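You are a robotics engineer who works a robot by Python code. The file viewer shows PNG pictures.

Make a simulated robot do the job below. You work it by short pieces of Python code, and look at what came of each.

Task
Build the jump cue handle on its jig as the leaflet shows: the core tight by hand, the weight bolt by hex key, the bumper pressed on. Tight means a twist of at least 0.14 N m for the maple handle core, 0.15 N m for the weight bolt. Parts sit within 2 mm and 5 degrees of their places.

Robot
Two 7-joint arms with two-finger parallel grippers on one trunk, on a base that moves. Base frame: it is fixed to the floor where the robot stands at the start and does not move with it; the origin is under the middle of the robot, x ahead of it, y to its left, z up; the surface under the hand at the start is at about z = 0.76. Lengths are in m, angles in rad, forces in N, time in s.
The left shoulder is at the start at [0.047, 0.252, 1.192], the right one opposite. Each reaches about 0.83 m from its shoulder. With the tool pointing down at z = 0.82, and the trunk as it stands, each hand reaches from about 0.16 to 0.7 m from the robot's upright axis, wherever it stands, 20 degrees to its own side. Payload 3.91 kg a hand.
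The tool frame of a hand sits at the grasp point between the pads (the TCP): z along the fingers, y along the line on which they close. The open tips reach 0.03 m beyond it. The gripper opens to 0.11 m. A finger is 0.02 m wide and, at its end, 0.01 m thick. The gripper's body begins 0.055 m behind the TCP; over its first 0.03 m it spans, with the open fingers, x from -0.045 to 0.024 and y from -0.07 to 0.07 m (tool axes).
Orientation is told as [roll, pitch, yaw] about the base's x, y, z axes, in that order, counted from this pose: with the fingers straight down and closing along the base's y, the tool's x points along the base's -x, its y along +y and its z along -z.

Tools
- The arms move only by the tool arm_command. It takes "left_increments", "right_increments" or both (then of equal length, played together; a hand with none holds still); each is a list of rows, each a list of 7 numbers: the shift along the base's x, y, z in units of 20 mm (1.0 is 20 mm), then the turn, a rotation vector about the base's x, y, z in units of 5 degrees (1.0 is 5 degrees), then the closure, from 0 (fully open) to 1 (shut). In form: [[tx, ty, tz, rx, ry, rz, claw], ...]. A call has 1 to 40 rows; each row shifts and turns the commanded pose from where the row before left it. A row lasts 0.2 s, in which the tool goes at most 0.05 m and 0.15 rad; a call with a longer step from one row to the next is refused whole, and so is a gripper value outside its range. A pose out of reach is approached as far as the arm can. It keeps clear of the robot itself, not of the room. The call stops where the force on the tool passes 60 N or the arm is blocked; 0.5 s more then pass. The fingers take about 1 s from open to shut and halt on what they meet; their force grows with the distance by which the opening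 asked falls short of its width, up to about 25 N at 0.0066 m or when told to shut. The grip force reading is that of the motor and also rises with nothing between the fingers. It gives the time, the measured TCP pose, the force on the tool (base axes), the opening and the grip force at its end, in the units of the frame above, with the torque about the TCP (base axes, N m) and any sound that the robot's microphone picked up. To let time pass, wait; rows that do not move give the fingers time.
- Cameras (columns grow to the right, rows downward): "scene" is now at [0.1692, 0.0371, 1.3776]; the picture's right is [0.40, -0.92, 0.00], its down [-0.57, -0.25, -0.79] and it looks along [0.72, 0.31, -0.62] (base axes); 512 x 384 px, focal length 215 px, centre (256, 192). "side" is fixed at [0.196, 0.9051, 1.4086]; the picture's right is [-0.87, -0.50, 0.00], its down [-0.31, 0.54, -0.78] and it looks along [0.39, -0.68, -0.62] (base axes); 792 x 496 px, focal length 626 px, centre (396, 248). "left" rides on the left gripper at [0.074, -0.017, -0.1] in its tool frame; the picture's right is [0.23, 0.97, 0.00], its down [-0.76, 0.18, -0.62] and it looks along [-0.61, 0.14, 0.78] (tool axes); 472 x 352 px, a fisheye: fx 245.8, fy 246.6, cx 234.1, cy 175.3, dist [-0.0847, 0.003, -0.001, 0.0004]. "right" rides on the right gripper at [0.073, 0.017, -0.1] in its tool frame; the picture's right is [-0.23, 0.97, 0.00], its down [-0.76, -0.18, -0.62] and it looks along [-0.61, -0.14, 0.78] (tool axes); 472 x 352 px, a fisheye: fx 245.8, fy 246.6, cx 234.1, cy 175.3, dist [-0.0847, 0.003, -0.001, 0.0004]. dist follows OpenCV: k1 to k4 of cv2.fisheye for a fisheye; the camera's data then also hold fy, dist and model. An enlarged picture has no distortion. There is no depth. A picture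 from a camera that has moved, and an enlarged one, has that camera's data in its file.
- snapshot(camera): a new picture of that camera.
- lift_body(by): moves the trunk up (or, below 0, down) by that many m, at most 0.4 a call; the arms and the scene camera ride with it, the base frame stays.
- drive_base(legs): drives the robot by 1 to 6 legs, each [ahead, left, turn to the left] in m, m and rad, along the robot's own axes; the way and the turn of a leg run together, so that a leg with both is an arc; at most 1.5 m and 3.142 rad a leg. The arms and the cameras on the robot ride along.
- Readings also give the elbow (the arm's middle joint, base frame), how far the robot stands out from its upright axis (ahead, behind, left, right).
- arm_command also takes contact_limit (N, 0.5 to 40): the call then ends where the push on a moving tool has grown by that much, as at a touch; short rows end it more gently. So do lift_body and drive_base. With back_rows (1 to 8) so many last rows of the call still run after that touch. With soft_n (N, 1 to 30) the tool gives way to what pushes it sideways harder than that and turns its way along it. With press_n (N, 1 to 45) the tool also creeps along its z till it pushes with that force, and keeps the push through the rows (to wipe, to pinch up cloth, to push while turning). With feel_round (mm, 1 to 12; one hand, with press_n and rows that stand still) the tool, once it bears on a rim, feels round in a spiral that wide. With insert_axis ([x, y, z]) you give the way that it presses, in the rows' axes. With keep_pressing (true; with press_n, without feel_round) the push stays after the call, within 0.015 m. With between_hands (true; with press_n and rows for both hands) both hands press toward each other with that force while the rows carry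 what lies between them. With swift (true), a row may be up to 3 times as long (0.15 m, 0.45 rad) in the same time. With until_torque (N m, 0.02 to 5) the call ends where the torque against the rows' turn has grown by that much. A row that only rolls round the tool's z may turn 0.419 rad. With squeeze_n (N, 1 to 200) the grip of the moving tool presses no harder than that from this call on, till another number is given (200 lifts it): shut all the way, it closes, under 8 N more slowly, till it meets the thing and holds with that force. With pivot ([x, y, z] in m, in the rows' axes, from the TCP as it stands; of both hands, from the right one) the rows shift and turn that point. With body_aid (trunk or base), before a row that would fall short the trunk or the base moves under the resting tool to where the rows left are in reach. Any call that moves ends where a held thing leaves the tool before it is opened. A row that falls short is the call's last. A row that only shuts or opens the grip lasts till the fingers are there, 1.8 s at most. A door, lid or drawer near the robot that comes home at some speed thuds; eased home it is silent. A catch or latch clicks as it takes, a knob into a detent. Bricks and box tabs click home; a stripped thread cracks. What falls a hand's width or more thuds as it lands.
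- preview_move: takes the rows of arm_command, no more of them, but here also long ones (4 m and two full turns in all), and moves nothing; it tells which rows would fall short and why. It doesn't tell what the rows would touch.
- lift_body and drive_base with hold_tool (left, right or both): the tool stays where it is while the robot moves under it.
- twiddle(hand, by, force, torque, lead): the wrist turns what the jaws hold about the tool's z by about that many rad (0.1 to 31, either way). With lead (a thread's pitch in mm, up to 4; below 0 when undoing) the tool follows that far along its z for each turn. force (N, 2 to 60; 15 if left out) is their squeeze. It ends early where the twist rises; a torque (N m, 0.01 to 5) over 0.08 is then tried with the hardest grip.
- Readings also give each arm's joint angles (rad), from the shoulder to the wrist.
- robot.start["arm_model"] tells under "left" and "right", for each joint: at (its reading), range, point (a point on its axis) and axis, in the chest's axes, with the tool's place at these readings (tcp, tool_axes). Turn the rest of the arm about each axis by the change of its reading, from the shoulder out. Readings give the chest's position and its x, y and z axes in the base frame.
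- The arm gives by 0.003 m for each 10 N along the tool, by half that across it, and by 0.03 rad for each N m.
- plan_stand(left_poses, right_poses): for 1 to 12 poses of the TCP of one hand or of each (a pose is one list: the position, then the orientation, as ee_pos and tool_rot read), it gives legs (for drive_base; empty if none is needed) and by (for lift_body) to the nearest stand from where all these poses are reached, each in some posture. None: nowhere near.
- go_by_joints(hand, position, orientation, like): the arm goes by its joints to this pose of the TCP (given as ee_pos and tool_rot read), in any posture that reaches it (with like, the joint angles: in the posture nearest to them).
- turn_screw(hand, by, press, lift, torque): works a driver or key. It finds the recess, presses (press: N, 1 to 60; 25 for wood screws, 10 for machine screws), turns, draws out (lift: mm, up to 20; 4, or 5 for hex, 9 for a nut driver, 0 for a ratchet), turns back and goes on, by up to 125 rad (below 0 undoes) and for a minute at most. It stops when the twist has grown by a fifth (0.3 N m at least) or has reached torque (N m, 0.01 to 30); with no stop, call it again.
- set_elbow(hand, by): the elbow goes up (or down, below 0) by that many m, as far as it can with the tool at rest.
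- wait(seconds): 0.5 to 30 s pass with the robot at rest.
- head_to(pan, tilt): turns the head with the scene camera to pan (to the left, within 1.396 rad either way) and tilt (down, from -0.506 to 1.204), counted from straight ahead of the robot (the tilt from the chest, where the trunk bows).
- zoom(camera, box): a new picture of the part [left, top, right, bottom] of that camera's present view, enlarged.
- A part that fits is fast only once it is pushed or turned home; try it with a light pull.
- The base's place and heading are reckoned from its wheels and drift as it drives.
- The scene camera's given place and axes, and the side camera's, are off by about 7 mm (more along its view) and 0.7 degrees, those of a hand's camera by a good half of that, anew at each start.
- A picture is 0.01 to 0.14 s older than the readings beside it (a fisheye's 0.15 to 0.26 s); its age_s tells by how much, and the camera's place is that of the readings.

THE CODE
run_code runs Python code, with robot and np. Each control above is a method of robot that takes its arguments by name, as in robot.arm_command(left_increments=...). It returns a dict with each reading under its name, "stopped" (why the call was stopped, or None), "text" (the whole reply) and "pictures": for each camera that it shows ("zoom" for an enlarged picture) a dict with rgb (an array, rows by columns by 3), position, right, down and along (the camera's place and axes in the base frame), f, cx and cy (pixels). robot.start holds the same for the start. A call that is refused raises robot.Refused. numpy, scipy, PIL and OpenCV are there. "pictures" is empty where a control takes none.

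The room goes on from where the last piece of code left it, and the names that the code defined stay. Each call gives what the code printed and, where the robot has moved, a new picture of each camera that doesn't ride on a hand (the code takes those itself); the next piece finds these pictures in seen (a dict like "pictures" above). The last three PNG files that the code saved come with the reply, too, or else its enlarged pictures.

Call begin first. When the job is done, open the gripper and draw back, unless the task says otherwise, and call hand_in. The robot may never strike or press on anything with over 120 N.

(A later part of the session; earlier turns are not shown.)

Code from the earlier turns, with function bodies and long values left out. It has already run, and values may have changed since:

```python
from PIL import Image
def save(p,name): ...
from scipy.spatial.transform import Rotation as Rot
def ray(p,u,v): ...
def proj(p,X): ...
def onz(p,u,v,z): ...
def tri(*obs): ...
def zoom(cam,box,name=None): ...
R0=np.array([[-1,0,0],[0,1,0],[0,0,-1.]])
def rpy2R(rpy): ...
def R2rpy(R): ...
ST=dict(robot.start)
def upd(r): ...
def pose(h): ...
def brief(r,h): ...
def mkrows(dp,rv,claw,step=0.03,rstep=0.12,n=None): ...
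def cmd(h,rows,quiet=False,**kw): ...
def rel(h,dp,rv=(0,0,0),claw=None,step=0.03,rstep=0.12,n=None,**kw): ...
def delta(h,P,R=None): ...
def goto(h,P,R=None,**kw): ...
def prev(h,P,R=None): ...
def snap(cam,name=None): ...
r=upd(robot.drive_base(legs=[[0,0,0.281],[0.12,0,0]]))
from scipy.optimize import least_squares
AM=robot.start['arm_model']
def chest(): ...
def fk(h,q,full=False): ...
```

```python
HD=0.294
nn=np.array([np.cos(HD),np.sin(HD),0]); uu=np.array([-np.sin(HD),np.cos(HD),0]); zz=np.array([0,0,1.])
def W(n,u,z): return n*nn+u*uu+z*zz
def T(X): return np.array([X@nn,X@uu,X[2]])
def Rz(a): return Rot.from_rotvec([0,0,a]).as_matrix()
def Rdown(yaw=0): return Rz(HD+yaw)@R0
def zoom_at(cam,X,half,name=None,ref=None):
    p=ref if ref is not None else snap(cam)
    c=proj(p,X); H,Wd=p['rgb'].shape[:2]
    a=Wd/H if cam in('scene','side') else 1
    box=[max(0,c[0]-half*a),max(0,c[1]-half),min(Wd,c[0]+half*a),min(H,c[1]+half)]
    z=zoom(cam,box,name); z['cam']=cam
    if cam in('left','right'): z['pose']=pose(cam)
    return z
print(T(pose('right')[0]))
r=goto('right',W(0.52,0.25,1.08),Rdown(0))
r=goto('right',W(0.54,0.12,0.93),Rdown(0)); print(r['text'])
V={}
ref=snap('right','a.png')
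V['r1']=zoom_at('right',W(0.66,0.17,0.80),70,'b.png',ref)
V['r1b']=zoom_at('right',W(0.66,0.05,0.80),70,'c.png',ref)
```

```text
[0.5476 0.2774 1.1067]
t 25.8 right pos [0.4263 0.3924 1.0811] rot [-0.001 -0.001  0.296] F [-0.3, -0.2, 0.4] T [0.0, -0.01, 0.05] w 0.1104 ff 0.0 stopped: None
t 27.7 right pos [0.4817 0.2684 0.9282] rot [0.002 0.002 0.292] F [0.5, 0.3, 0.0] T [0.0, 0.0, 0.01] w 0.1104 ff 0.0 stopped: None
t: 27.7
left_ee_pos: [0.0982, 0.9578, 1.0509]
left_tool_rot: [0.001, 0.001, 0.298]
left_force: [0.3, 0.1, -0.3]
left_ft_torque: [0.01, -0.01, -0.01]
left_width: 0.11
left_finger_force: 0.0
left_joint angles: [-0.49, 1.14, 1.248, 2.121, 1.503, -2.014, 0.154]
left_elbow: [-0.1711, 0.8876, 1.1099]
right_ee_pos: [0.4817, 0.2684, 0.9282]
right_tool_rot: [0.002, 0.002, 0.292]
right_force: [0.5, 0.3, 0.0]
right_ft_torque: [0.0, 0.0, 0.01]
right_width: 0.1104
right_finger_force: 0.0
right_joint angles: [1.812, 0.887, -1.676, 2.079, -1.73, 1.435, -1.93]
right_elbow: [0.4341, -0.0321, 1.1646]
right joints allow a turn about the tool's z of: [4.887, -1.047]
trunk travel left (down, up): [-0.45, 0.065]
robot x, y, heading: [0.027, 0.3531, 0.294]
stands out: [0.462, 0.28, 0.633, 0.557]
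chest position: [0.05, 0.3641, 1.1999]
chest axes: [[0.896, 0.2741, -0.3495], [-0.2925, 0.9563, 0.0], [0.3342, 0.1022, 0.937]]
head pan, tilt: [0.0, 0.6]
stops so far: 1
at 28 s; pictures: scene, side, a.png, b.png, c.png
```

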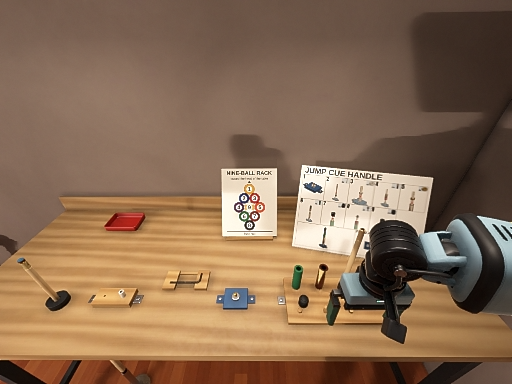

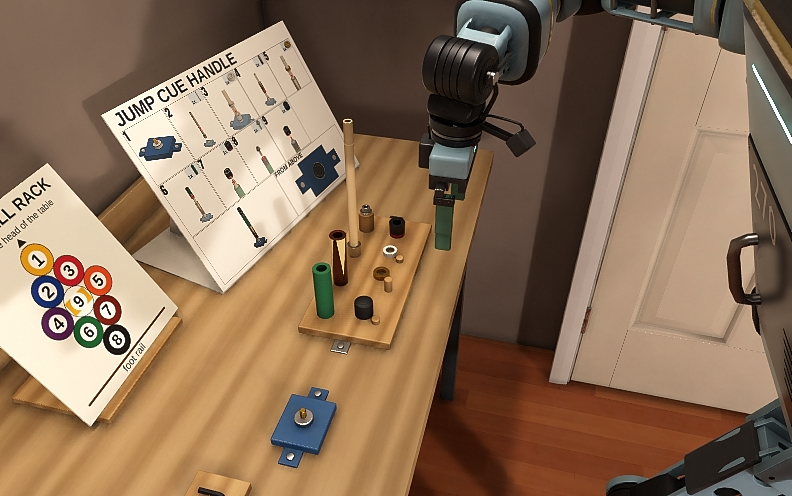

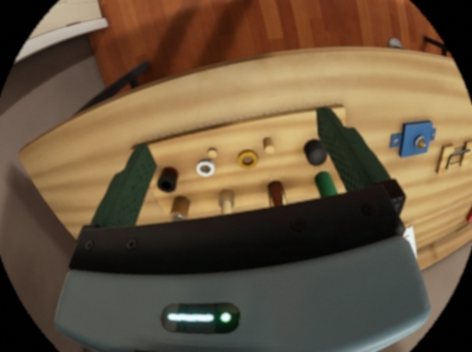

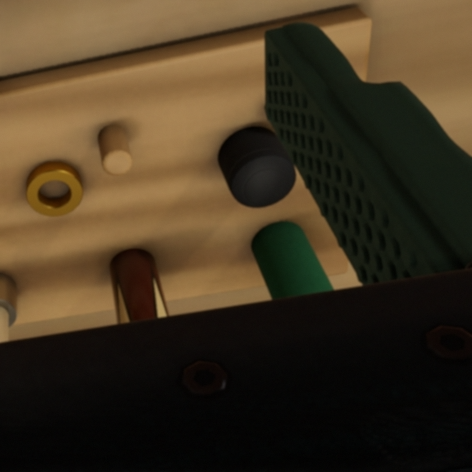

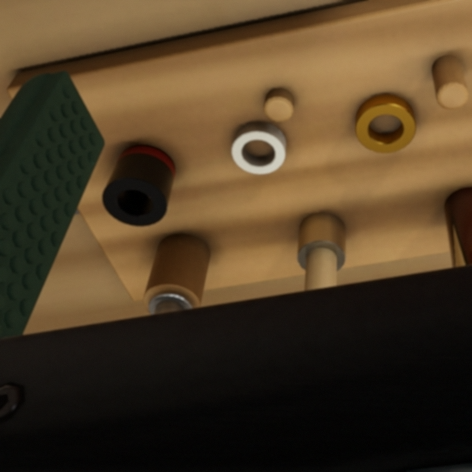

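```python
def mosaic(ps,name,cols=None):
    ims=[np.asarray(p['rgb'] if isinstance(p,dict) else p).astype(np.uint8) for p in ps]
    cols=cols or len(ims); h=max(i.shape[0] for i in ims); w=max(i.shape[1] for i in ims)
    rows=(len(ims)+cols-1)//cols; M=np.zeros((rows*h,cols*w,3),np.uint8)
    for k,i in enumerate(ims): M[(k//cols)*h:(k//cols)*h+i.shape[0],(k%cols)*w:(k%cols)*w+i.shape[1]]=i
    Image.fromarray(M).save(name)
goto('right',W(0.55,0.12,1.08),Rdown(0))
goto('right',W(0.62,0.12,1.08),Rdown(0))
ref=snap('right'); V['r2']=zoom_at('right',W(0.66,0.115,0.80),65,None,ref)
goto('right',W(0.66,0.27,1.08),Rdown(-np.pi/2))
r=goto('right',W(0.66,0.25,0.98),Rdown(-np.pi/2)); print(r['right_joint angles'],r['right_elbow'])
ref=snap('right'); V['r3']=zoom_at('right',W(0.66,0.13,0.80),70,None,ref)
goto('right',W(0.66,0.42,0.92),Rdown(-np.pi/2))
ref=snap('right'); V['r4']=zoom_at('right',W(0.66,0.35,0.78),70,None,ref)
goto('right',W(0.60,0.37,0.90),Rdown(0))
ref=snap('right'); V['r5']=zoom_at('right',W(0.66,0.38,0.78),70,None,ref)
save(V['r2'],'a.png'); save(V['r3'],'b.png'); mosaic([V['r4'],V['r5']],'c.png')
```

```text
t 29.4 right pos [0.491  0.276  1.0815] rot [0.002 0.002 0.292] F [0.2, -0.3, -0.1] T [-0.02, 0.01, -0.03] w 0.1104 ff 0.0 stopped: None
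t 30.4 right pos [0.5596 0.2941 1.0807] rot [0.002 0.006 0.293] F [-0.4, -0.1, 0.5] T [-0.01, -0.03, 0.0] w 0.1104 ff 0.0 stopped: None
t 33.7 right pos [0.5549 0.45   1.0783] rot [ 0.    -0.009 -1.277] F [0.5, 0.2, 0.4] T [-0.01, 0.01, 0.03] w 0.1104 ff 0.1 stopped: None
t 35.0 right pos [0.5589 0.4305 0.9825] rot [ 0.001 -0.001 -1.274] F [0.1, 0.0, -0.9] T [0.03, 0.01, -0.01] w 0.1104 ff 0.0 stopped: None
[1.95, 0.367, -1.672, 1.468, -1.541, 1.48, -0.473] [0.4741, 0.1359, 1.1991]
t 36.8 right pos [0.5089 0.5929 0.9175] rot [-0.005  0.    -1.274] F [-0.9, -0.5, 0.4] T [0.01, -0.03, 0.02] w 0.1104 ff 0.0 stopped: None
t 39.9 right pos [0.4688 0.5285 0.9029] rot [0.    0.002 0.297] F [-0.1, -0.1, -0.2] T [0.02, -0.01, 0.02] w 0.1104 ff 0.0 stopped: None
at 40 s; pictures: scene, side, a.png, b.png, c.png
```

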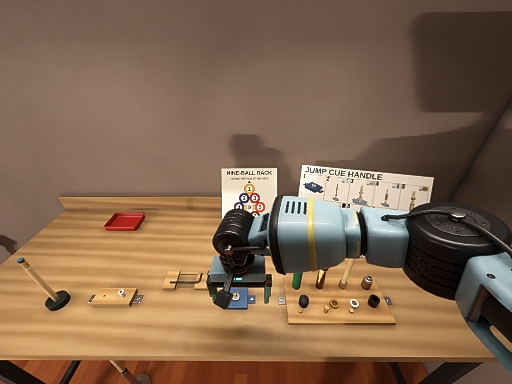

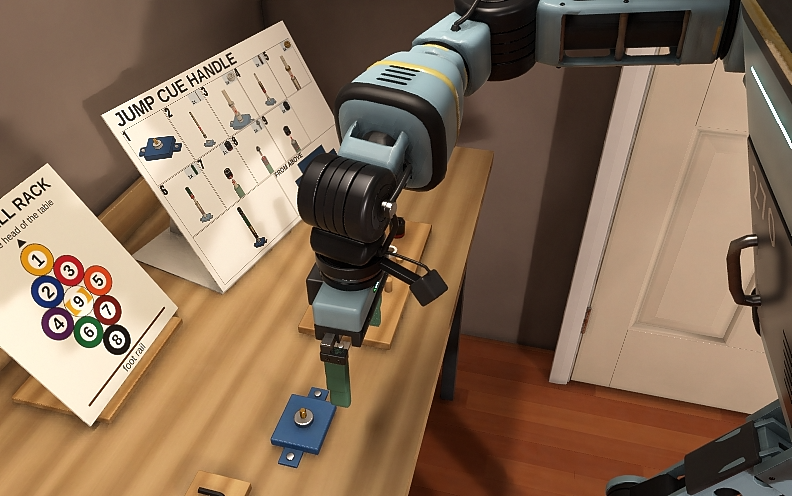

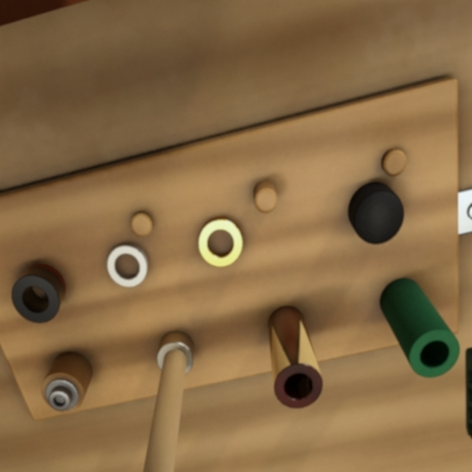

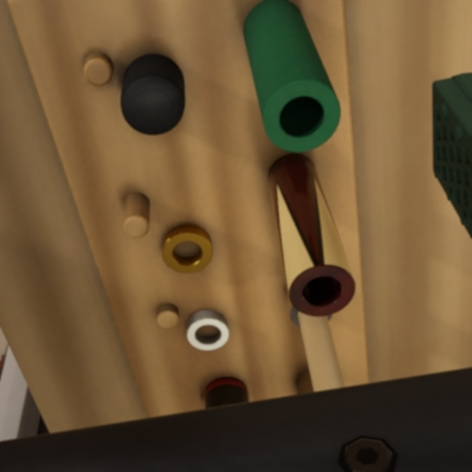

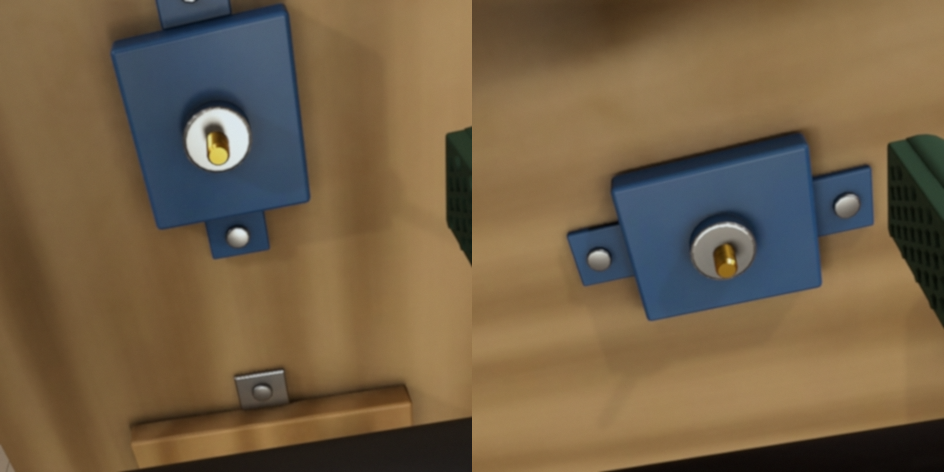

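```python
print(ST['right_elbow'],T(np.array(ST['right_elbow'])))
goto('right',W(0.58,0.33,1.02),Rdown(0.0))
goto('right',W(0.60,0.30,1.02),Rdown(0.8))
ref=snap('right'); V['r6']=zoom_at('right',W(0.66,0.33,0.78),70,None,ref)
goto('right',W(0.55,0.12,1.08),Rdown(0.4))
goto('right',W(0.57,0.02,0.97),Rdown(0.7))
ref=snap('right'); V['r7']=zoom_at('right',W(0.655,0.09,0.79),70,None,ref)
goto('right',W(0.48,0.0,1.08),Rdown(0))
ref=snap('side'); V['d1']=zoom_at('side',W(0.66,0.11,0.81),70,None,ref); V['d2']=zoom_at('side',W(0.66,0.34,0.78),72,None,ref); V['d3']=zoom_at('side',W(0.686,0.076,0.99),42,None,ref)
ref=snap('scene'); V['s1']=zoom_at('scene',W(0.66,0.11,0.83),55,None,ref); V['s2']=zoom_at('scene',W(0.66,0.40,0.78),45,None,ref)
mosaic([V['r6'],V['r7']],'a.png'); mosaic([V['d1'],V['d2']],'b.png',1); mosaic([V['s1'],V['s2']],'c.png')
```

```text
[0.4618, 0.2258, 1.1572] [0.5074 0.0823 1.1572]
t 41.3 right pos [0.4575 0.4836 1.016 ] rot [-0.001  0.004  0.294] F [0.4, 0.5, -0.4] T [0.0, 0.0, 0.0] w 0.1104 ff 0.0 stopped: None
t 43.2 right pos [0.4888 0.4607 1.0224] rot [ 0.002 -0.003  1.09 ] F [0.2, 0.5, 0.1] T [0.01, -0.01, 0.01] w 0.1104 ff 0.0 stopped: None
t 45.1 right pos [0.49   0.2726 1.0819] rot [ 0.    -0.006  0.697] F [-0.3, 0.1, -1.5] T [0.04, 0.02, 0.04] w 0.1104 ff 0.1 stopped: None
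t 46.8 right pos [0.5407 0.1861 0.9677] rot [0.006 0.006 0.992] F [-0.7, 0.2, -0.2] T [-0.03, -0.02, -0.05] w 0.1104 ff 0.0 stopped: None
t 48.6 right pos [0.461  0.1393 1.0808] rot [-0.003 -0.006  0.292] F [0.3, 0.1, 0.0] T [-0.01, 0.02, 0.01] w 0.1104 ff 0.1 stopped: None
at 49 s; pictures: scene, side, a.png, b.png, c.png
```

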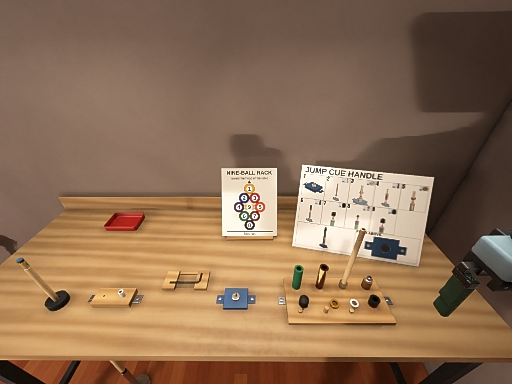

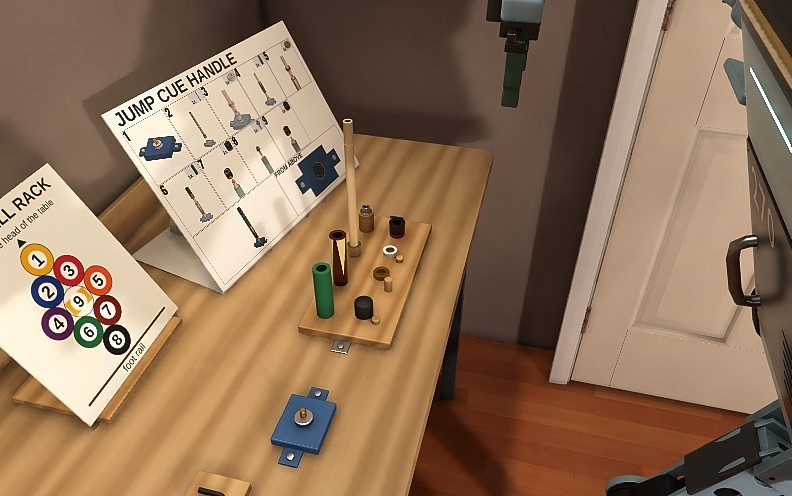

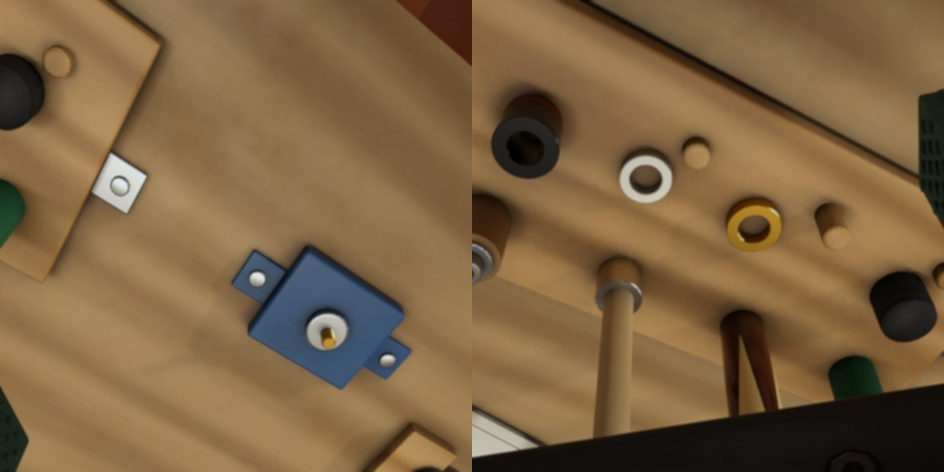

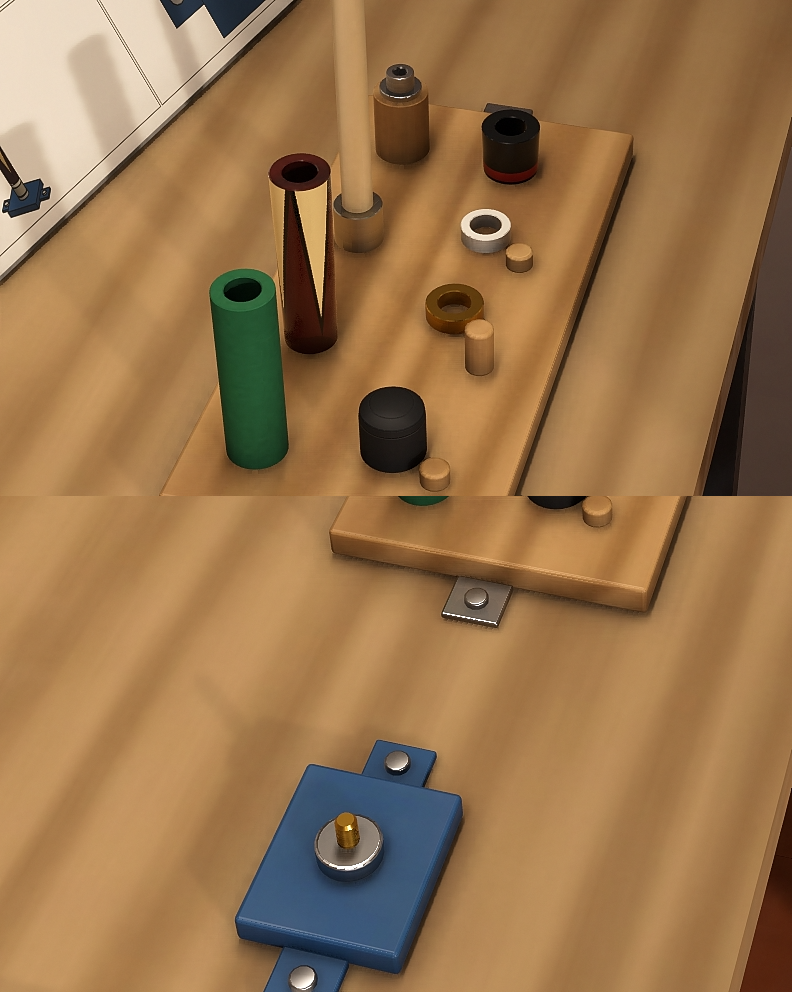

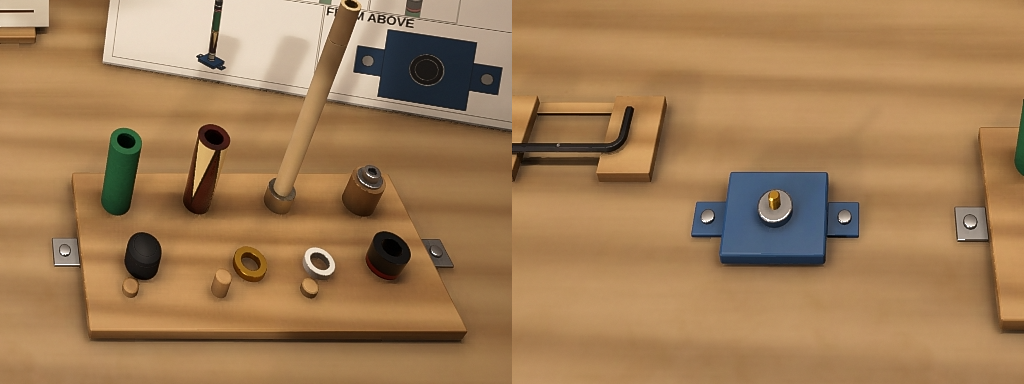

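```python
OBS={
'r1':dict(br=(54,191),p2=(117,161)),
'r1b':dict(wr=(258,152),p1=(279,108),br=(385,127),p2=(453,95),cap=(134,202)),
'r2':dict(wr=(127,266),p1=(141,224),br=(220,242),p2=(265,198),p3=(394,161),cap=(37,298),bolt=(60,398),grn=(434,353),fore=(298,385)),
'r3':dict(wr=(207,332),p1=(167,317),br=(187,251),p2=(135,225),p3=(97,70),grn=(301,116),fore=(322,290)),
'r4':dict(pin=(218,154),disc=(217,139),jr=(237,237),tl=(262,392)),
'r5':dict(pin=(254,267),disc=(251,250),jr=(127,259),jl=(375,205)),
'r6':dict(p3=(57,62),tl=(120,186),jr=(257,279),pin=(328,341),disc=(326,331),jl=(387,360)),
'r7':dict(cap=(53,147),wr=(173,178),p1=(224,155),br=(281,226),p2=(364,236)),
'd1':dict(wr=(485,224),p1=(519,252),br=(454,300),p2=(479,329),p3=(434,467),cap=(510,124),bolt=(400,71),grn=(243,289),fore=(299,171)),
'd2':dict(p3=(597,10),tl=(476,100),jr=(397,264),pin=(346,324),disc=(348,346),jl=(302,480)),
's1':dict(wr=(319,261),p1=(310,286),br=(250,261),p2=(222,276),p3=(129,286),cap=(391,246),bolt=(371,173),grn=(125,139),fore=(213,136),core=(350,5),tl=(65,249)),
's2':dict(pin=(262,195),disc=(262,208),jr=(333,215),jl=(195,215),tl=(458,221)),
}
CAL={c:np.zeros(6) for c in('left','right','side','scene')}
def corr(p,c=None,cam=None,extra=None):
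    c=CAL[cam or p['cam']] if c is None else c
    A=np.array([p['right'],p['down'],p['along']],float).T
    U_,_,Vt=np.linalg.svd(A); A=U_@Vt
    q={k:v for k,v in p.items()}
    q['position']=np.array(p['position'])+A@c[:3]
    B=A@Rot.from_rotvec(c[3:]).as_matrix()
    q['right'],q['down'],q['along']=B.T
    return q
def BA(OBS,cams,w=None,init=None):
    names=sorted({n for o in OBS.values() for n in o if sum(n in oo for oo in OBS.values())>=2})
    X0=np.array([tri(*[(corr(V[v]),*o[n]) for v,o in OBS.items() if n in o])[0] for n in names])
    def unpack(x):
        C=dict(CAL); 
        for i,c in enumerate(cams): C[c]=x[6*i:6*i+6]
        return C,x[6*len(cams):].reshape(-1,3)
    def res(x,detail=False):
        C,X=unpack(x); out=[];det={}
        for v,o in OBS.items():
            q=corr(V[v],C[V[v]['cam']])
            for n,uv in o.items():
                if n in names:
                    Xn=X[names.index(n)]; e=(proj(q,Xn)-uv)*((Xn-q['position'])@q['along'])/q['f']*1000
                    out+=list(e/0.3); det.setdefault(v,{})[n]=np.round(e,1).tolist()
        for c in cams:
            s=(0.004,0.007) if c in('left','right') else (0.012,0.02)
            out+=list(C[c][:3]/s[0])+list(C[c][3:]/s[1])
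        return det if detail else np.array(out)
    x0=np.r_[np.concatenate([CAL[c] for c in cams]),X0.ravel()]
    s=least_squares(res,x0,x_scale=1e-3,loss='soft_l1')
    C,X=unpack(s.x)
    cov=np.linalg.inv(s.jac.T@s.jac); sd=np.sqrt(np.diag(cov))
    return C,dict(zip(names,X)),res(s.x,True),sd
C,PT,det,sd=BA(OBS,['right','side','scene'])
for c in C: print(c,C[c])
print(sd[:18])
for n in PT: print(n,T(PT[n]))
for v in det: print(v,det[v])
CAL.update(C)
save(V['d3'],'a.png')
```

```text
left [0. 0. 0. 0. 0. 0.]
right [-0.0013 -0.0023  0.0022  0.0103  0.0065 -0.0059]
side [ 0.0009  0.0027 -0.0074 -0.0117 -0.008  -0.0196]
scene [ 0.0058  0.0082  0.0194  0.0026 -0.0021  0.0052]
[0.001  0.0029 0.0036 0.0032 0.0032 0.0019 0.0054 0.0057 0.0034 0.0053
 0.0056 0.0051 0.0034 0.0062 0.004  0.0088 0.0044 0.0026]
bolt [0.6976 0.0006 0.8023]
br [0.641  0.1121 0.7661]
cap [0.6434 0.0032 0.7838]
disc [0.6645 0.3919 0.7615]
fore [0.6987 0.1409 0.8486]
grn [0.6987 0.2115 0.8442]
jl [0.6642 0.4396 0.7496]
jr [0.6646 0.344  0.7488]
p1 [0.622  0.0708 0.7648]
p2 [0.6222 0.1417 0.7797]
p3 [0.6222 0.2121 0.7652]
pin [0.6645 0.3915 0.7741]
tl [0.6614 0.2574 0.7475]
wr [0.6415 0.0563 0.7654]
r1 {'br': [0.0, 0.4], 'p2': [0.2, -0.2]}
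r1b {'wr': [0.6, -0.6], 'p1': [0.2, -0.6], 'br': [0.2, -0.1], 'p2': [0.0, -0.6], 'cap': [1.2, -0.1]}
r2 {'wr': [0.0, -1.6], 'p1': [0.1, -1.4], 'br': [-0.1, -1.1], 'p2': [0.5, -0.8], 'p3': [-0.2, -0.9], 'cap': [-0.6, -0.8], 'bolt': [0.1, -0.7], 'grn': [0.0, -1.5], 'fore': [0.1, -1.4]}
r3 {'wr': [0.8, 2.3], 'p1': [0.6, 2.6], 'br': [0.3, 2.4], 'p2': [0.9, 1.8], 'p3': [0.9, 2.1], 'grn': [1.5, 0.5], 'fore': [1.4, 0.0]}
r4 {'pin': [-0.5, -0.0], 'disc': [-0.7, -0.1], 'jr': [-0.4, -0.0], 'tl': [-1.2, -0.1]}
r5 {'pin': [-0.0, -0.6], 'disc': [0.0, -0.8], 'jr': [0.1, -1.5], 'jl': [-0.6, 0.9]}
r6 {'p3': [2.4, 1.7], 'tl': [0.2, 0.5], 'jr': [-0.7, 0.2], 'pin': [-0.5, 0.3], 'disc': [-0.2, 0.3], 'jl': [-0.0, 0.4]}
r7 {'cap': [-0.4, 0.6], 'wr': [-0.9, 0.1], 'p1': [-1.2, 0.1], 'br': [-1.0, 0.9], 'p2': [-1.4, 0.7]}
d1 {'wr': [0.1, -0.1], 'p1': [0.0, -0.2], 'br': [0.2, 0.4], 'p2': [-0.0, 0.0], 'p3': [0.2, 0.9], 'cap': [-0.1, -0.1], 'bolt': [-0.1, 0.1], 'grn': [-0.1, -0.1], 'fore': [0.2, 0.1]}
d2 {'p3': [0.0, -0.2], 'tl': [-0.3, -0.1], 'jr': [-0.5, -0.4], 'pin': [-0.1, -0.1], 'disc': [0.1, 0.1], 'jl': [0.3, 0.1]}
s1 {'wr': [-0.2, 0.0], 'p1': [-0.5, 0.1], 'br': [-0.2, 0.3], 'p2': [0.2, -0.0], 'p3': [0.0, -0.2], 'cap': [-0.1, 0.2], 'bolt': [0.3, -1.4], 'grn': [-0.2, 0.2], 'fore': [0.1, -0.2], 'tl': [0.2, 0.3]}
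s2 {'pin': [-0.0, -0.1], 'disc': [0.4, -1.9], 'jr': [-0.1, 0.1], 'jl': [-0.4, 0.3], 'tl': [0.4, -0.2]}
at 49 s; pictures: a.png
```

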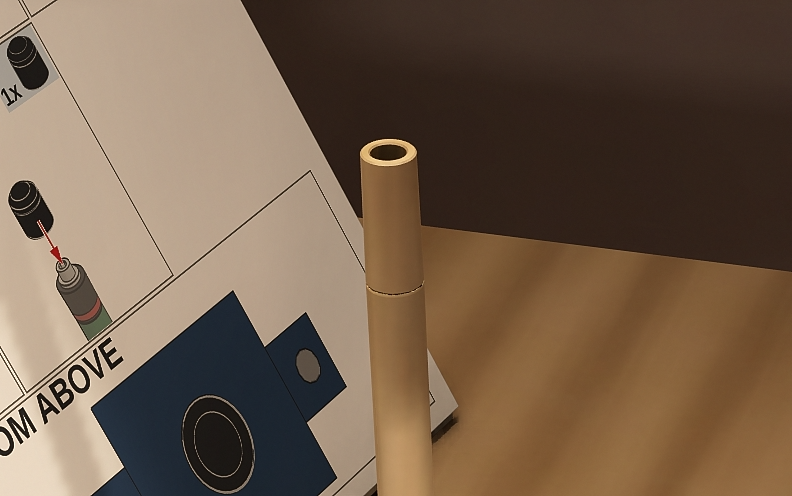

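```python
from scipy.ndimage import map_coordinates, gaussian_filter
def projN(p,X):
    d=np.asarray(X,float)-p['position']; c=np.stack([d@p['right'],d@p['down'],d@p['along']],-1)
    return np.stack([p['cx']+p['f']*c[...,0]/c[...,2],p['cy']+p.get('fy',p['f'])*c[...,1]/c[...,2]],-1)
def circ(C,r,n=72,ax=zz):
    a=np.linspace(0,2*np.pi,n,endpoint=False); e1=np.cross(ax,[1,0.3,0.1]); e1/=np.linalg.norm(e1); e2=np.cross(ax,e1)
    return C+r*(np.cos(a)[:,None]*e1+np.sin(a)[:,None]*e2)
def samp(img,uv):
    return np.stack([map_coordinates(img[...,k],[uv[...,1]-0.5,uv[...,0]-0.5],order=1,mode='nearest') for k in range(3)],-1)
def fitcirc(q,C,radii,rng=0.003,free_r=False,ax=zz):
    img=np.sqrt(gaussian_filter(np.asarray(q['rgb'],float),(0.7,0.7,0))+2)
    sc=q['f']/((C-q['position'])@q['along']); c0=projN(q,C)
    def geom(rs):
        P=np.concatenate([projN(q,circ(C,r,ax=ax)) for r in rs]); N=[]
        for r in rs:
            a=projN(q,circ(C,r,ax=ax)); t=np.roll(a,-1,0)-np.roll(a,1,0); nrm=np.stack([t[:,1],-t[:,0]],1); N.append(nrm/np.linalg.norm(nrm,axis=1)[:,None])
        return P,np.concatenate(N)
    def score(d,g):
        P,N=g; Q=P+np.asarray(d)[...,None,:]
        return np.sqrt(np.linalg.norm(samp(img,Q+N)-samp(img,Q-N),axis=-1)+0.02).mean(-1)
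    g=geom(radii); k=max(2,int(rng*sc)); gx=np.stack(np.meshgrid(np.arange(-k,k+1.),np.arange(-k,k+1.)),-1).reshape(-1,2)
    s=score(gx,g); d=gx[np.argmax(s)]
    from scipy.optimize import minimize
    if free_r:
        x0=np.r_[d,np.array(radii)*sc]
        o=minimize(lambda x:-score(x[:2],geom(x[2:]/sc)),x0,method='Nelder-Mead',options=dict(initial_simplex=np.vstack([x0,x0+np.eye(len(x0))]),xatol=0.02,fatol=1e-5))
        return c0+o.x[:2],o.x[2:]/sc,-o.fun
    o=minimize(lambda x:-score(x,g),d,method='Nelder-Mead',options=dict(initial_simplex=np.vstack([d,d+np.eye(2)*0.7]),xatol=0.02,fatol=1e-5))
    return c0+o.x,np.array(radii),-o.fun
RAD=dict(wr=[0.0105,0.0066],br=[0.012,0.0066],cap=[0.0128,0.0066],grn=[0.0122,0.0066],fore=[0.0118,0.0066],disc=[0.0115],p1=[0.005],p2=[0.005],p3=[0.005])
for n in ['wr','br','cap','grn','fore','disc']:
    for v in OBS:
        if n in OBS[v]:
            uv,rr,s=fitcirc(corr(V[v]),PT[n],RAD[n],free_r=True); print(n,v,np.round(uv-OBS[v][n],1),np.round(rr*2000,1),round(s,2))
r=goto('right',W(0.54,0.10,1.08),Rdown(0))
for i in range(4): r=upd(robot.wait(seconds=0.5)); brief(r,'right')
```

```text
wr r1b [0.5 1.2] [23.4 14. ] 2.31
wr r2 [0.3 0.6] [23.2 14.1] 2.39
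wr r3 [1.  2.7] [23.4 13.8] 2.4
wr r7 [0.9 1.7] [23.4 14.1] 2.35
wr d1 [0.8 0.7] [22.9 14.4] 2.9
wr s1 [0.9 0.2] [22.9 14.2] 2.87
br r1 [0.9 2.8] [25.2 14.9] 1.55
br r1b [1. 2.] [25.2 14.9] 1.57
br r2 [0.6 1.4] [25.2 14.6] 2.46
br r3 [0.3 2.1] [25.6 14.5] 1.49
br r7 [1.6 3. ] [25.3 14.6] 1.78
br d1 [0.5 2.9] [25.5 14.5] 1.74
br s1 [0.7 0.7] [25.3 14.9] 1.91
cap r1b [0.7 0.7] [26.8 13.9] 1.65
cap r2 [-1.4  1.7] [26.9 14.8] 1.63
cap r7 [0.3 1.7] [27.  14.8] 1.73
cap d1 [0.6 2.9] [27.4 14. ] 2.03
cap s1 [0.9 1.7] [26.9 13.9] 2.08
grn r2 [0.5 1.1] [25.3 13.7] 1.99
grn r3 [0.6 1.1] [25.8 14.3] 1.75
grn d1 [-0.5  0.9] [25.5 14.4] 2.2
grn s1 [1.1 1.8] [25.2 14. ] 2.38
fore r2 [0.4 1.4] [24.9 14. ] 2.04
fore r3 [0.1 1.3] [25.  14.2] 2.02
fore d1 [0.7 1.1] [25.1 14.2] 2.48
fore s1 [1.1 1.1] [24.7 14.1] 2.52
disc r4 [0.8 1.7] [22.7] 2.39
disc r5 [0.5 0.7] [23.3] 1.91
disc r6 [0.9 0.8] [23.3] 2.28
disc d2 [0.2 0.8] [23.] 2.03
disc s2 [ 1.  -1.9] [22.8] 2.57
t 49.9 right pos [0.4867 0.2535 1.0773] rot [-0.003  0.007  0.293] F [-0.2, 0.5, 0.1] T [0.0, 0.03, -0.01] w 0.1104 ff 0.0 stopped: None
t 50.4 right pos [0.4865 0.254  1.0793] rot [-0.002  0.002  0.293] F [0.2, -0.7, -0.1] T [-0.05, -0.01, -0.02] w 0.1104 ff 0.1 stopped: None
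t 50.9 right pos [0.4865 0.2539 1.0793] rot [-0.002  0.002  0.293] F [-0.3, -0.6, -1.1] T [-0.01, 0.02, 0.0] w 0.1104 ff 0.0 stopped: None
t 51.4 right pos [0.4866 0.2539 1.0793] rot [-0.002  0.002  0.293] F [0.2, 0.6, 0.2] T [-0.02, 0.02, 0.01] w 0.1104 ff 0.0 stopped: None
t 51.9 right pos [0.4866 0.2539 1.0793] rot [-0.002  0.002  0.293] F [0.0, -0.4, 0.2] T [-0.01, -0.01, -0.03] w 0.1104 ff 0.1 stopped: None
at 52 s; pictures: scene, side
```

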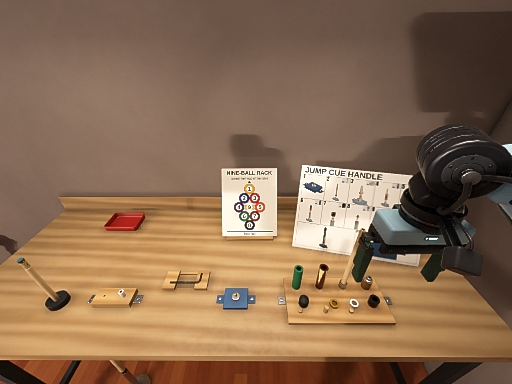

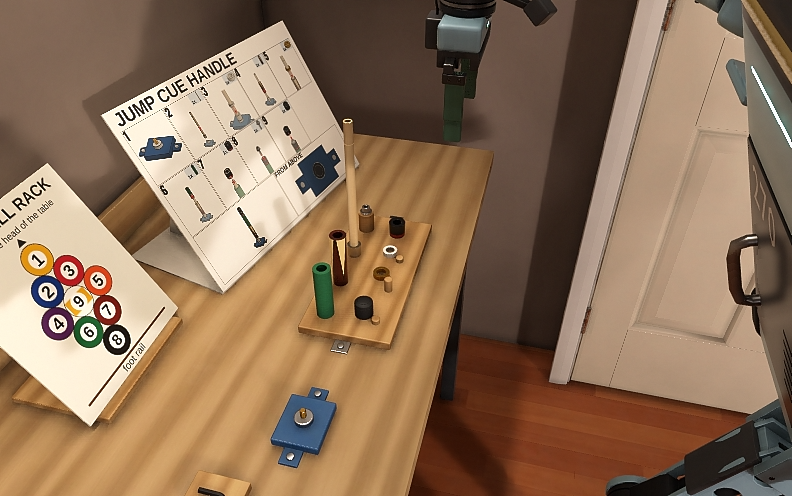

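```python
def Rtilt(a,psi):
    a=np.radians(a);psi=np.radians(psi); h=nn*np.cos(psi)+uu*np.sin(psi)
    z=h*np.sin(a)-zz*np.cos(a); x=h*np.cos(a)+zz*np.sin(a)
    return np.stack([x,np.cross(z,x),z],1)
def ik(h,P,R,q0,wq=0.002):
    lo,hi=np.array(AM[h]['range']).T
    q0=np.clip(q0,lo+0.03,hi-0.03)
    def f(q):
        p,r=fk(h,q); return np.r_[p-P,0.2*Rot.from_matrix(r@R.T).as_rotvec(),wq*(q-q0)]
    s=least_squares(f,q0,bounds=(lo+0.02,hi-0.02)); return s.x,np.linalg.norm(s.fun[:6])
def iks(h,P,R,n=25,seed=0):
    rg=np.random.default_rng(seed); lo,hi=np.array(AM[h]['range']).T; out=[]
    for i in range(n):
        q,e=ik(h,P,R,rg.uniform(lo,hi),0.0005)
        if e<0.002: out.append(q)
    return out
def show(h,q):
    lo,hi=np.array(AM[h]['range']).T
    _,_,pts=fk(h,q,True); print(np.round(q,2),'margin %.2f'%np.min(np.minimum(q-lo,hi-q)),'elbow',np.round(T(pts[3]),3),'wrist',np.round(T(pts[5]),3))
for nm,P,R in [('ring',W(0.62,0.056,0.778),Rtilt(60,0)),('jigtop',W(0.645,0.38,1.03),Rtilt(60,30)),('jiglow',W(0.645,0.38,0.80),Rtilt(60,30))]:
    print(nm)
    for q in sorted(iks('right',P,R,14),key=lambda q:q[2]): show('right',q)
print(ST['right_joint angles'])
```

```text
ring
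[ 1.09  0.95 -1.57  1.88 -0.4  -0.97 -1.33] margin 0.63 elbow [ 0.318 -0.172  1.03 ] wrist [0.455 0.056 0.873]
[ 0.37  0.68 -0.58  1.88 -0.3  -0.75 -2.07] margin 0.63 elbow [ 0.203 -0.114  0.923] wrist [0.455 0.056 0.873]
[ 0.37  0.67 -0.57  1.88  2.84  0.75  1.05] margin 0.02 elbow [ 0.201 -0.112  0.921] wrist [0.455 0.056 0.873]
[ 0.27 -0.34  0.38  1.88 -2.84  0.75 -0.68] margin 0.02 elbow [0.173 0.181 0.873] wrist [0.455 0.056 0.873]
[ 0.27 -0.34  0.38  1.88 -2.84  0.75 -0.68] margin 0.02 elbow [0.173 0.181 0.873] wrist [0.455 0.056 0.873]
[ 0.29 -0.38  0.42  1.88 -2.82  0.77 -0.75] margin 0.02 elbow [0.179 0.194 0.878] wrist [0.455 0.056 0.873]
jigtop
[ 2.65 -0.15 -2.55  1.99  0.25 -0.74 -0.49] margin 0.02 elbow [0.435 0.15  1.388] wrist [0.503 0.298 1.125]
[ 1.54  0.35 -1.37  1.99 -2.8   1.24  1.12] margin 0.06 elbow [ 0.474 -0.005  1.074] wrist [0.503 0.298 1.125]
[ 1.4   0.32 -1.23  1.99 -2.84  1.28  0.98] margin 0.02 elbow [0.459 0.005 1.038] wrist [0.503 0.298 1.125]
[ 1.4   0.32 -1.23  1.99 -2.84  1.28  0.98] margin 0.02 elbow [0.459 0.005 1.037] wrist [0.503 0.298 1.125]
[ 1.04  0.11 -0.84  1.99  0.15 -1.38 -2.61] margin 0.39 elbow [0.398 0.069 0.945] wrist [0.503 0.298 1.125]
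jiglow
[ 1.88 -0.07 -2.55  1.58 -0.06 -0.95 -0.71] margin 0.02 elbow [0.502 0.124 1.15 ] wrist [0.503 0.298 0.895]
[ 0.78  0.18 -1.    1.58 -0.16 -0.76 -2.43] margin 0.57 elbow [0.323 0.047 0.895] wrist [0.503 0.298 0.895]
[2.143, 0.934, -1.581, 2.086, -1.379, 1.651, -1.979]
at 52 s; pictures: none, as the robot has not moved
```

```python
def settle(t=0.6): return upd(robot.wait(seconds=t))
def look(cam,X,half,name=None):
    return zoom_at(cam,X,half,name)
def go(h,P,R=None,s=True,**kw):
    r=goto(h,P,R,quiet=True,**kw)
    if r['stopped']: print('STOP',r['stopped']); raise RuntimeError(r['stopped'])
    if 'leant' in r['text'] or 'short' in r['text']: print(r['text'])
    if s: r=settle()
    return r
V2={}
go('right',W(0.62,0.12,1.08),Rdown(0)); V2['a']=look('right',W(0.67,0.11,0.79),72)
go('right',W(0.72,0.12,1.09),Rdown(-np.pi/2)); go('right',W(0.74,0.11,1.09),Rdown(-np.pi)); V2['b']=look('right',W(0.66,0.11,0.79),72)
go('right',W(0.66,0.27,1.08),Rdown(-np.pi/2)); go('right',W(0.66,0.25,0.98)); V2['c']=look('right',W(0.66,0.13,0.80),72)
go('right',W(0.66,0.42,0.98)); V2['d']=look('right',W(0.66,0.30,0.78),80)
go('right',W(0.59,0.33,0.98),Rdown(0)); V2['e']=look('right',W(0.67,0.31,0.78),85)
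go('right',W(0.60,0.30,1.02),Rdown(0.8)); V2['f']=look('right',W(0.67,0.31,0.78),85)
go('right',W(0.55,0.12,1.08),Rdown(0.4)); go('right',W(0.57,0.02,0.97),Rdown(0.7)); V2['g']=look('right',W(0.655,0.07,0.78),72)
go('right',W(0.56,0.09,0.90),Rdown(0)); V2['h']=look('right',W(0.645,0.06,0.77),80)
go('right',W(0.56,0.09,0.90),Rot.from_rotvec(-uu*0.35).as_matrix()@Rdown(0)); V2['i']=look('right',W(0.645,0.06,0.77),80)
go('right',W(0.48,0.0,1.08),Rdown(0))
mosaic([V2[k] for k in 'abcdefghi'],'a.png',3)
```

```text
at 86 s; pictures: scene, side, a.png
```

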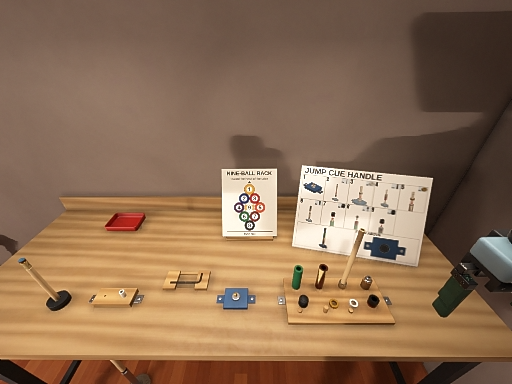

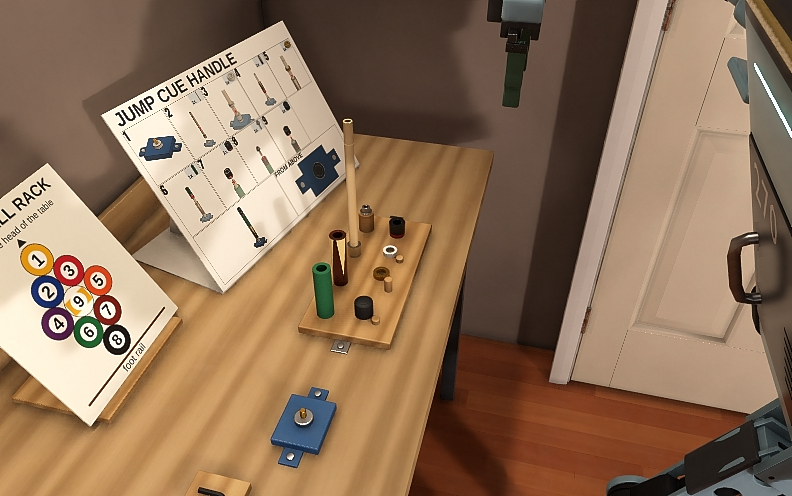

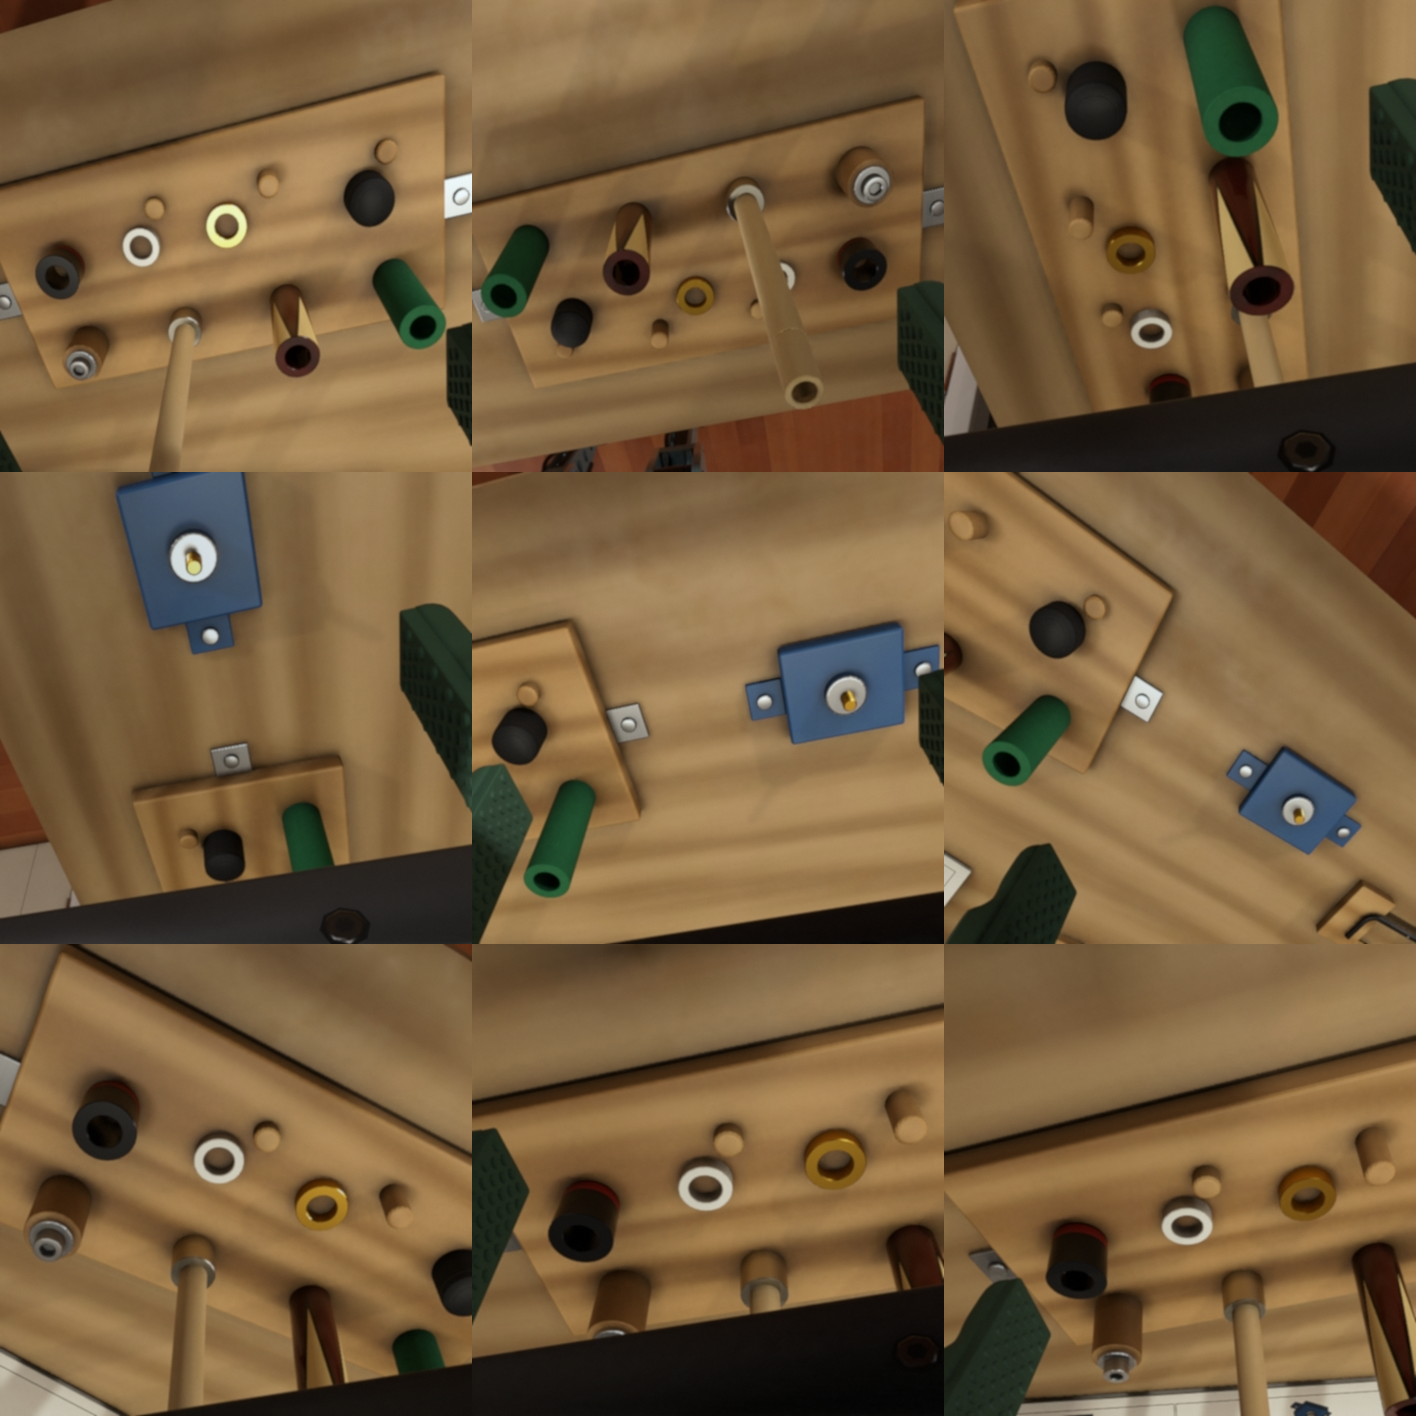

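```python
V.update(V2)
ref=snap('scene'); V['s1']=zoom_at('scene',W(0.67,0.10,0.85),60,None,ref); V['s2']=zoom_at('scene',W(0.66,0.40,0.78),45,None,ref)
RAD=dict(wr=[0.01155,0.00705],br=[0.01265,0.00725],cap=[0.0135,0.007],grn=[0.0127,0.007],fore=[0.0125,0.007],disc=[0.0115],core=[0.0062,0.004])
vis=dict(a='wr br cap grn fore',b='br cap grn fore core',c='wr br grn fore',d='disc',e='disc grn',f='disc grn',g='wr br cap',h='wr br cap',i='wr br cap',d1='wr br cap grn fore',d2='disc',d3='core',s1='wr br cap grn fore core',s2='disc')
PT['core']=tri((corr(V['b']),804-472,391),(corr(V['d3']),388,152))[0]; print(T(PT['core']))
O2={}
for v,ns in vis.items():
    O2[v]={}
    for n in ns.split():
        uv,rr,s=fitcirc(corr(V[v]),PT[n],RAD[n],rng=0.006); O2[v][n]=tuple(uv)
O2['d'].update(jr=(210.5,636.5-472),tl=(231.5,761-472),pin=(194.5,567.5-472))
O2['e'].update(jr=(765-472,703-472),tl=(629-472,725.5-472),pin=(850.5-472,704.5-472))
O2['f'].update(jr=(1246-944,772-472),tl=(1142.5-944,701.5-472),pin=(1300-944,819.5-472))
O2['d2'].update(jr=(397.5,264.5),tl=(476.5,100.5),pin=(346.5,324.5))
O2['a'].update(bolt=(79.5,370)); O2['b'].update(bolt=(876-472,188)); O2['g'].update(bolt=(47.5,1249-944)); O2['d1'].update(bolt=(400.5,71.5)); O2['i'].update(bolt=(1116.5-944,1376-944))
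C,PT2,det,sd=BA(O2,['right','side','scene'])
for c in C: print(c,C[c])
print(sd[:18])
for n in PT2: print(n,T(PT2[n]))
for v in det: print(v,det[v])
```

```text
[0.6986 0.0734 0.9975]
left [0. 0. 0. 0. 0. 0.]
right [ 0.0032 -0.0017 -0.0042 -0.01   -0.0052  0.0006]
side [-0.0055  0.007  -0.0055  0.0022 -0.0015 -0.0074]
scene [-0.0026  0.0038  0.0112  0.0147  0.0099  0.0093]
[0.0006 0.0011 0.0008 0.0017 0.0017 0.0014 0.0019 0.0033 0.0019 0.003
 0.0021 0.0021 0.0027 0.0041 0.0017 0.006  0.0035 0.0021]
bolt [0.696  0.0016 0.8162]
br [0.6407 0.1141 0.7797]
cap [0.6416 0.0051 0.7963]
core [0.6973 0.0714 1.0061]
disc [0.6655 0.3934 0.778 ]
fore [0.6976 0.1421 0.8613]
grn [0.6985 0.2124 0.8563]
jr [0.6648 0.3467 0.7664]
pin [0.6654 0.3935 0.7909]
tl [0.661  0.2611 0.7652]
wr [0.6404 0.0586 0.7798]
a {'wr': [0.0, 0.1], 'br': [0.1, 0.1], 'cap': [0.1, 0.1], 'grn': [0.0, 0.4], 'fore': [-0.1, 0.4], 'bolt': [-0.3, 1.1]}
b {'br': [-0.1, -0.1], 'cap': [-0.2, -0.1], 'grn': [-0.1, 0.3], 'fore': [-0.0, 0.4], 'core': [0.1, 0.0], 'bolt': [-0.0, 0.2]}
c {'wr': [0.1, -1.2], 'br': [0.1, -0.9], 'grn': [0.2, -0.5], 'fore': [0.2, -0.7]}
d {'disc': [0.1, -0.1], 'jr': [-0.0, -0.1], 'tl': [-0.0, -0.1], 'pin': [-0.2, -0.1]}
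e {'disc': [-0.2, 0.5], 'grn': [-0.2, 0.1], 'jr': [-0.2, 0.2], 'tl': [-0.4, 0.4], 'pin': [-0.2, 0.8]}
f {'disc': [0.2, -0.3], 'grn': [-0.2, -0.3], 'jr': [0.5, -0.3], 'tl': [0.4, -0.1], 'pin': [0.2, -0.2]}
g {'wr': [1.3, -0.7], 'br': [1.3, -0.9], 'cap': [1.0, -0.8], 'bolt': [0.8, -0.2]}
h {'wr': [-0.7, 0.4], 'br': [-0.7, 0.5], 'cap': [-0.9, 0.3]}
i {'wr': [0.1, 0.1], 'br': [0.2, 0.0], 'cap': [-0.1, 0.0], 'bolt': [-0.2, -0.0]}
d1 {'wr': [0.2, -0.1], 'br': [0.1, -0.1], 'cap': [0.1, 0.0], 'grn': [0.0, 0.1], 'fore': [0.1, -0.0], 'bolt': [-0.6, 0.1]}
d2 {'disc': [0.3, 0.1], 'jr': [-0.2, -0.1], 'tl': [-0.1, 0.0], 'pin': [-0.2, -0.0]}
d3 {'core': [0.0, 0.0]}
s1 {'wr': [0.1, -0.0], 'br': [0.3, -0.0], 'cap': [-0.1, -0.1], 'grn': [-0.0, 0.2], 'fore': [0.1, 0.1], 'core': [-0.1, -0.0]}
s2 {'disc': [-0.1, -0.2]}
at 86 s; pictures: 135_zoom.png, 136_zoom.png
```

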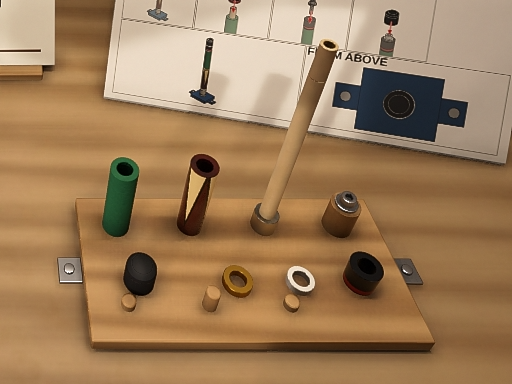

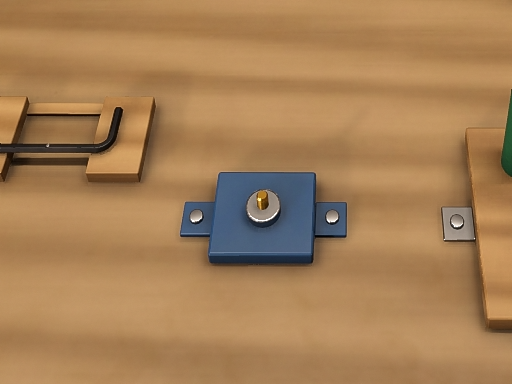

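```python
CAL.update(C); PT.update(PT2)
def clw(w): return float(np.clip(1-w/0.11,0,1))
def grip(h,w,n=1,**kw): 
    return cmd(h,[[0,0,0,0,0,0,clw(w)]]*n,**kw)
def fine(h,P,R=None,it=3,tol=0.0003):
    for i in range(it):
        dp,rv=delta(h,P,R)
        if np.linalg.norm(dp)<tol and np.linalg.norm(rv)<0.003: break
        go(h,P,R)
    dp,rv=delta(h,P,R); print('fine err',T(dp)*1000,T(rv))
def intool(h,X):
    p,R=pose(h); return R.T@(X-p)
ct=PT['core'].copy()
go('right',W(0.60,0.06,1.08),Rdown(0),claw=clw(0.045))
go('right',ct+[0,0,0.05],Rdown(0)); fine('right',ct+[0,0,0.045],Rdown(0))
z=look('right',ct,30); q=corr(z); uv,rr,s=fitcirc(q,ct,RAD['core'],rng=0.004,free_r=True); X=onz(q,*uv,ct[2]); print(T(X),rr*2000,s,intool('right',X))
z2=look('side',ct,42); z3=look('scene',ct,32)
mosaic([z,z3,z2],'a.png',2)
```

```text
fine err [ 1.1324 -0.4325  0.6347] [-0.001 -0.001  0.   ]
[0.6966 0.0734 1.0061] [13.2023  8.7462] 1.45506971383282 [-0.0004  0.0015  0.0444]
at 93 s; pictures: scene, side, a.png
```

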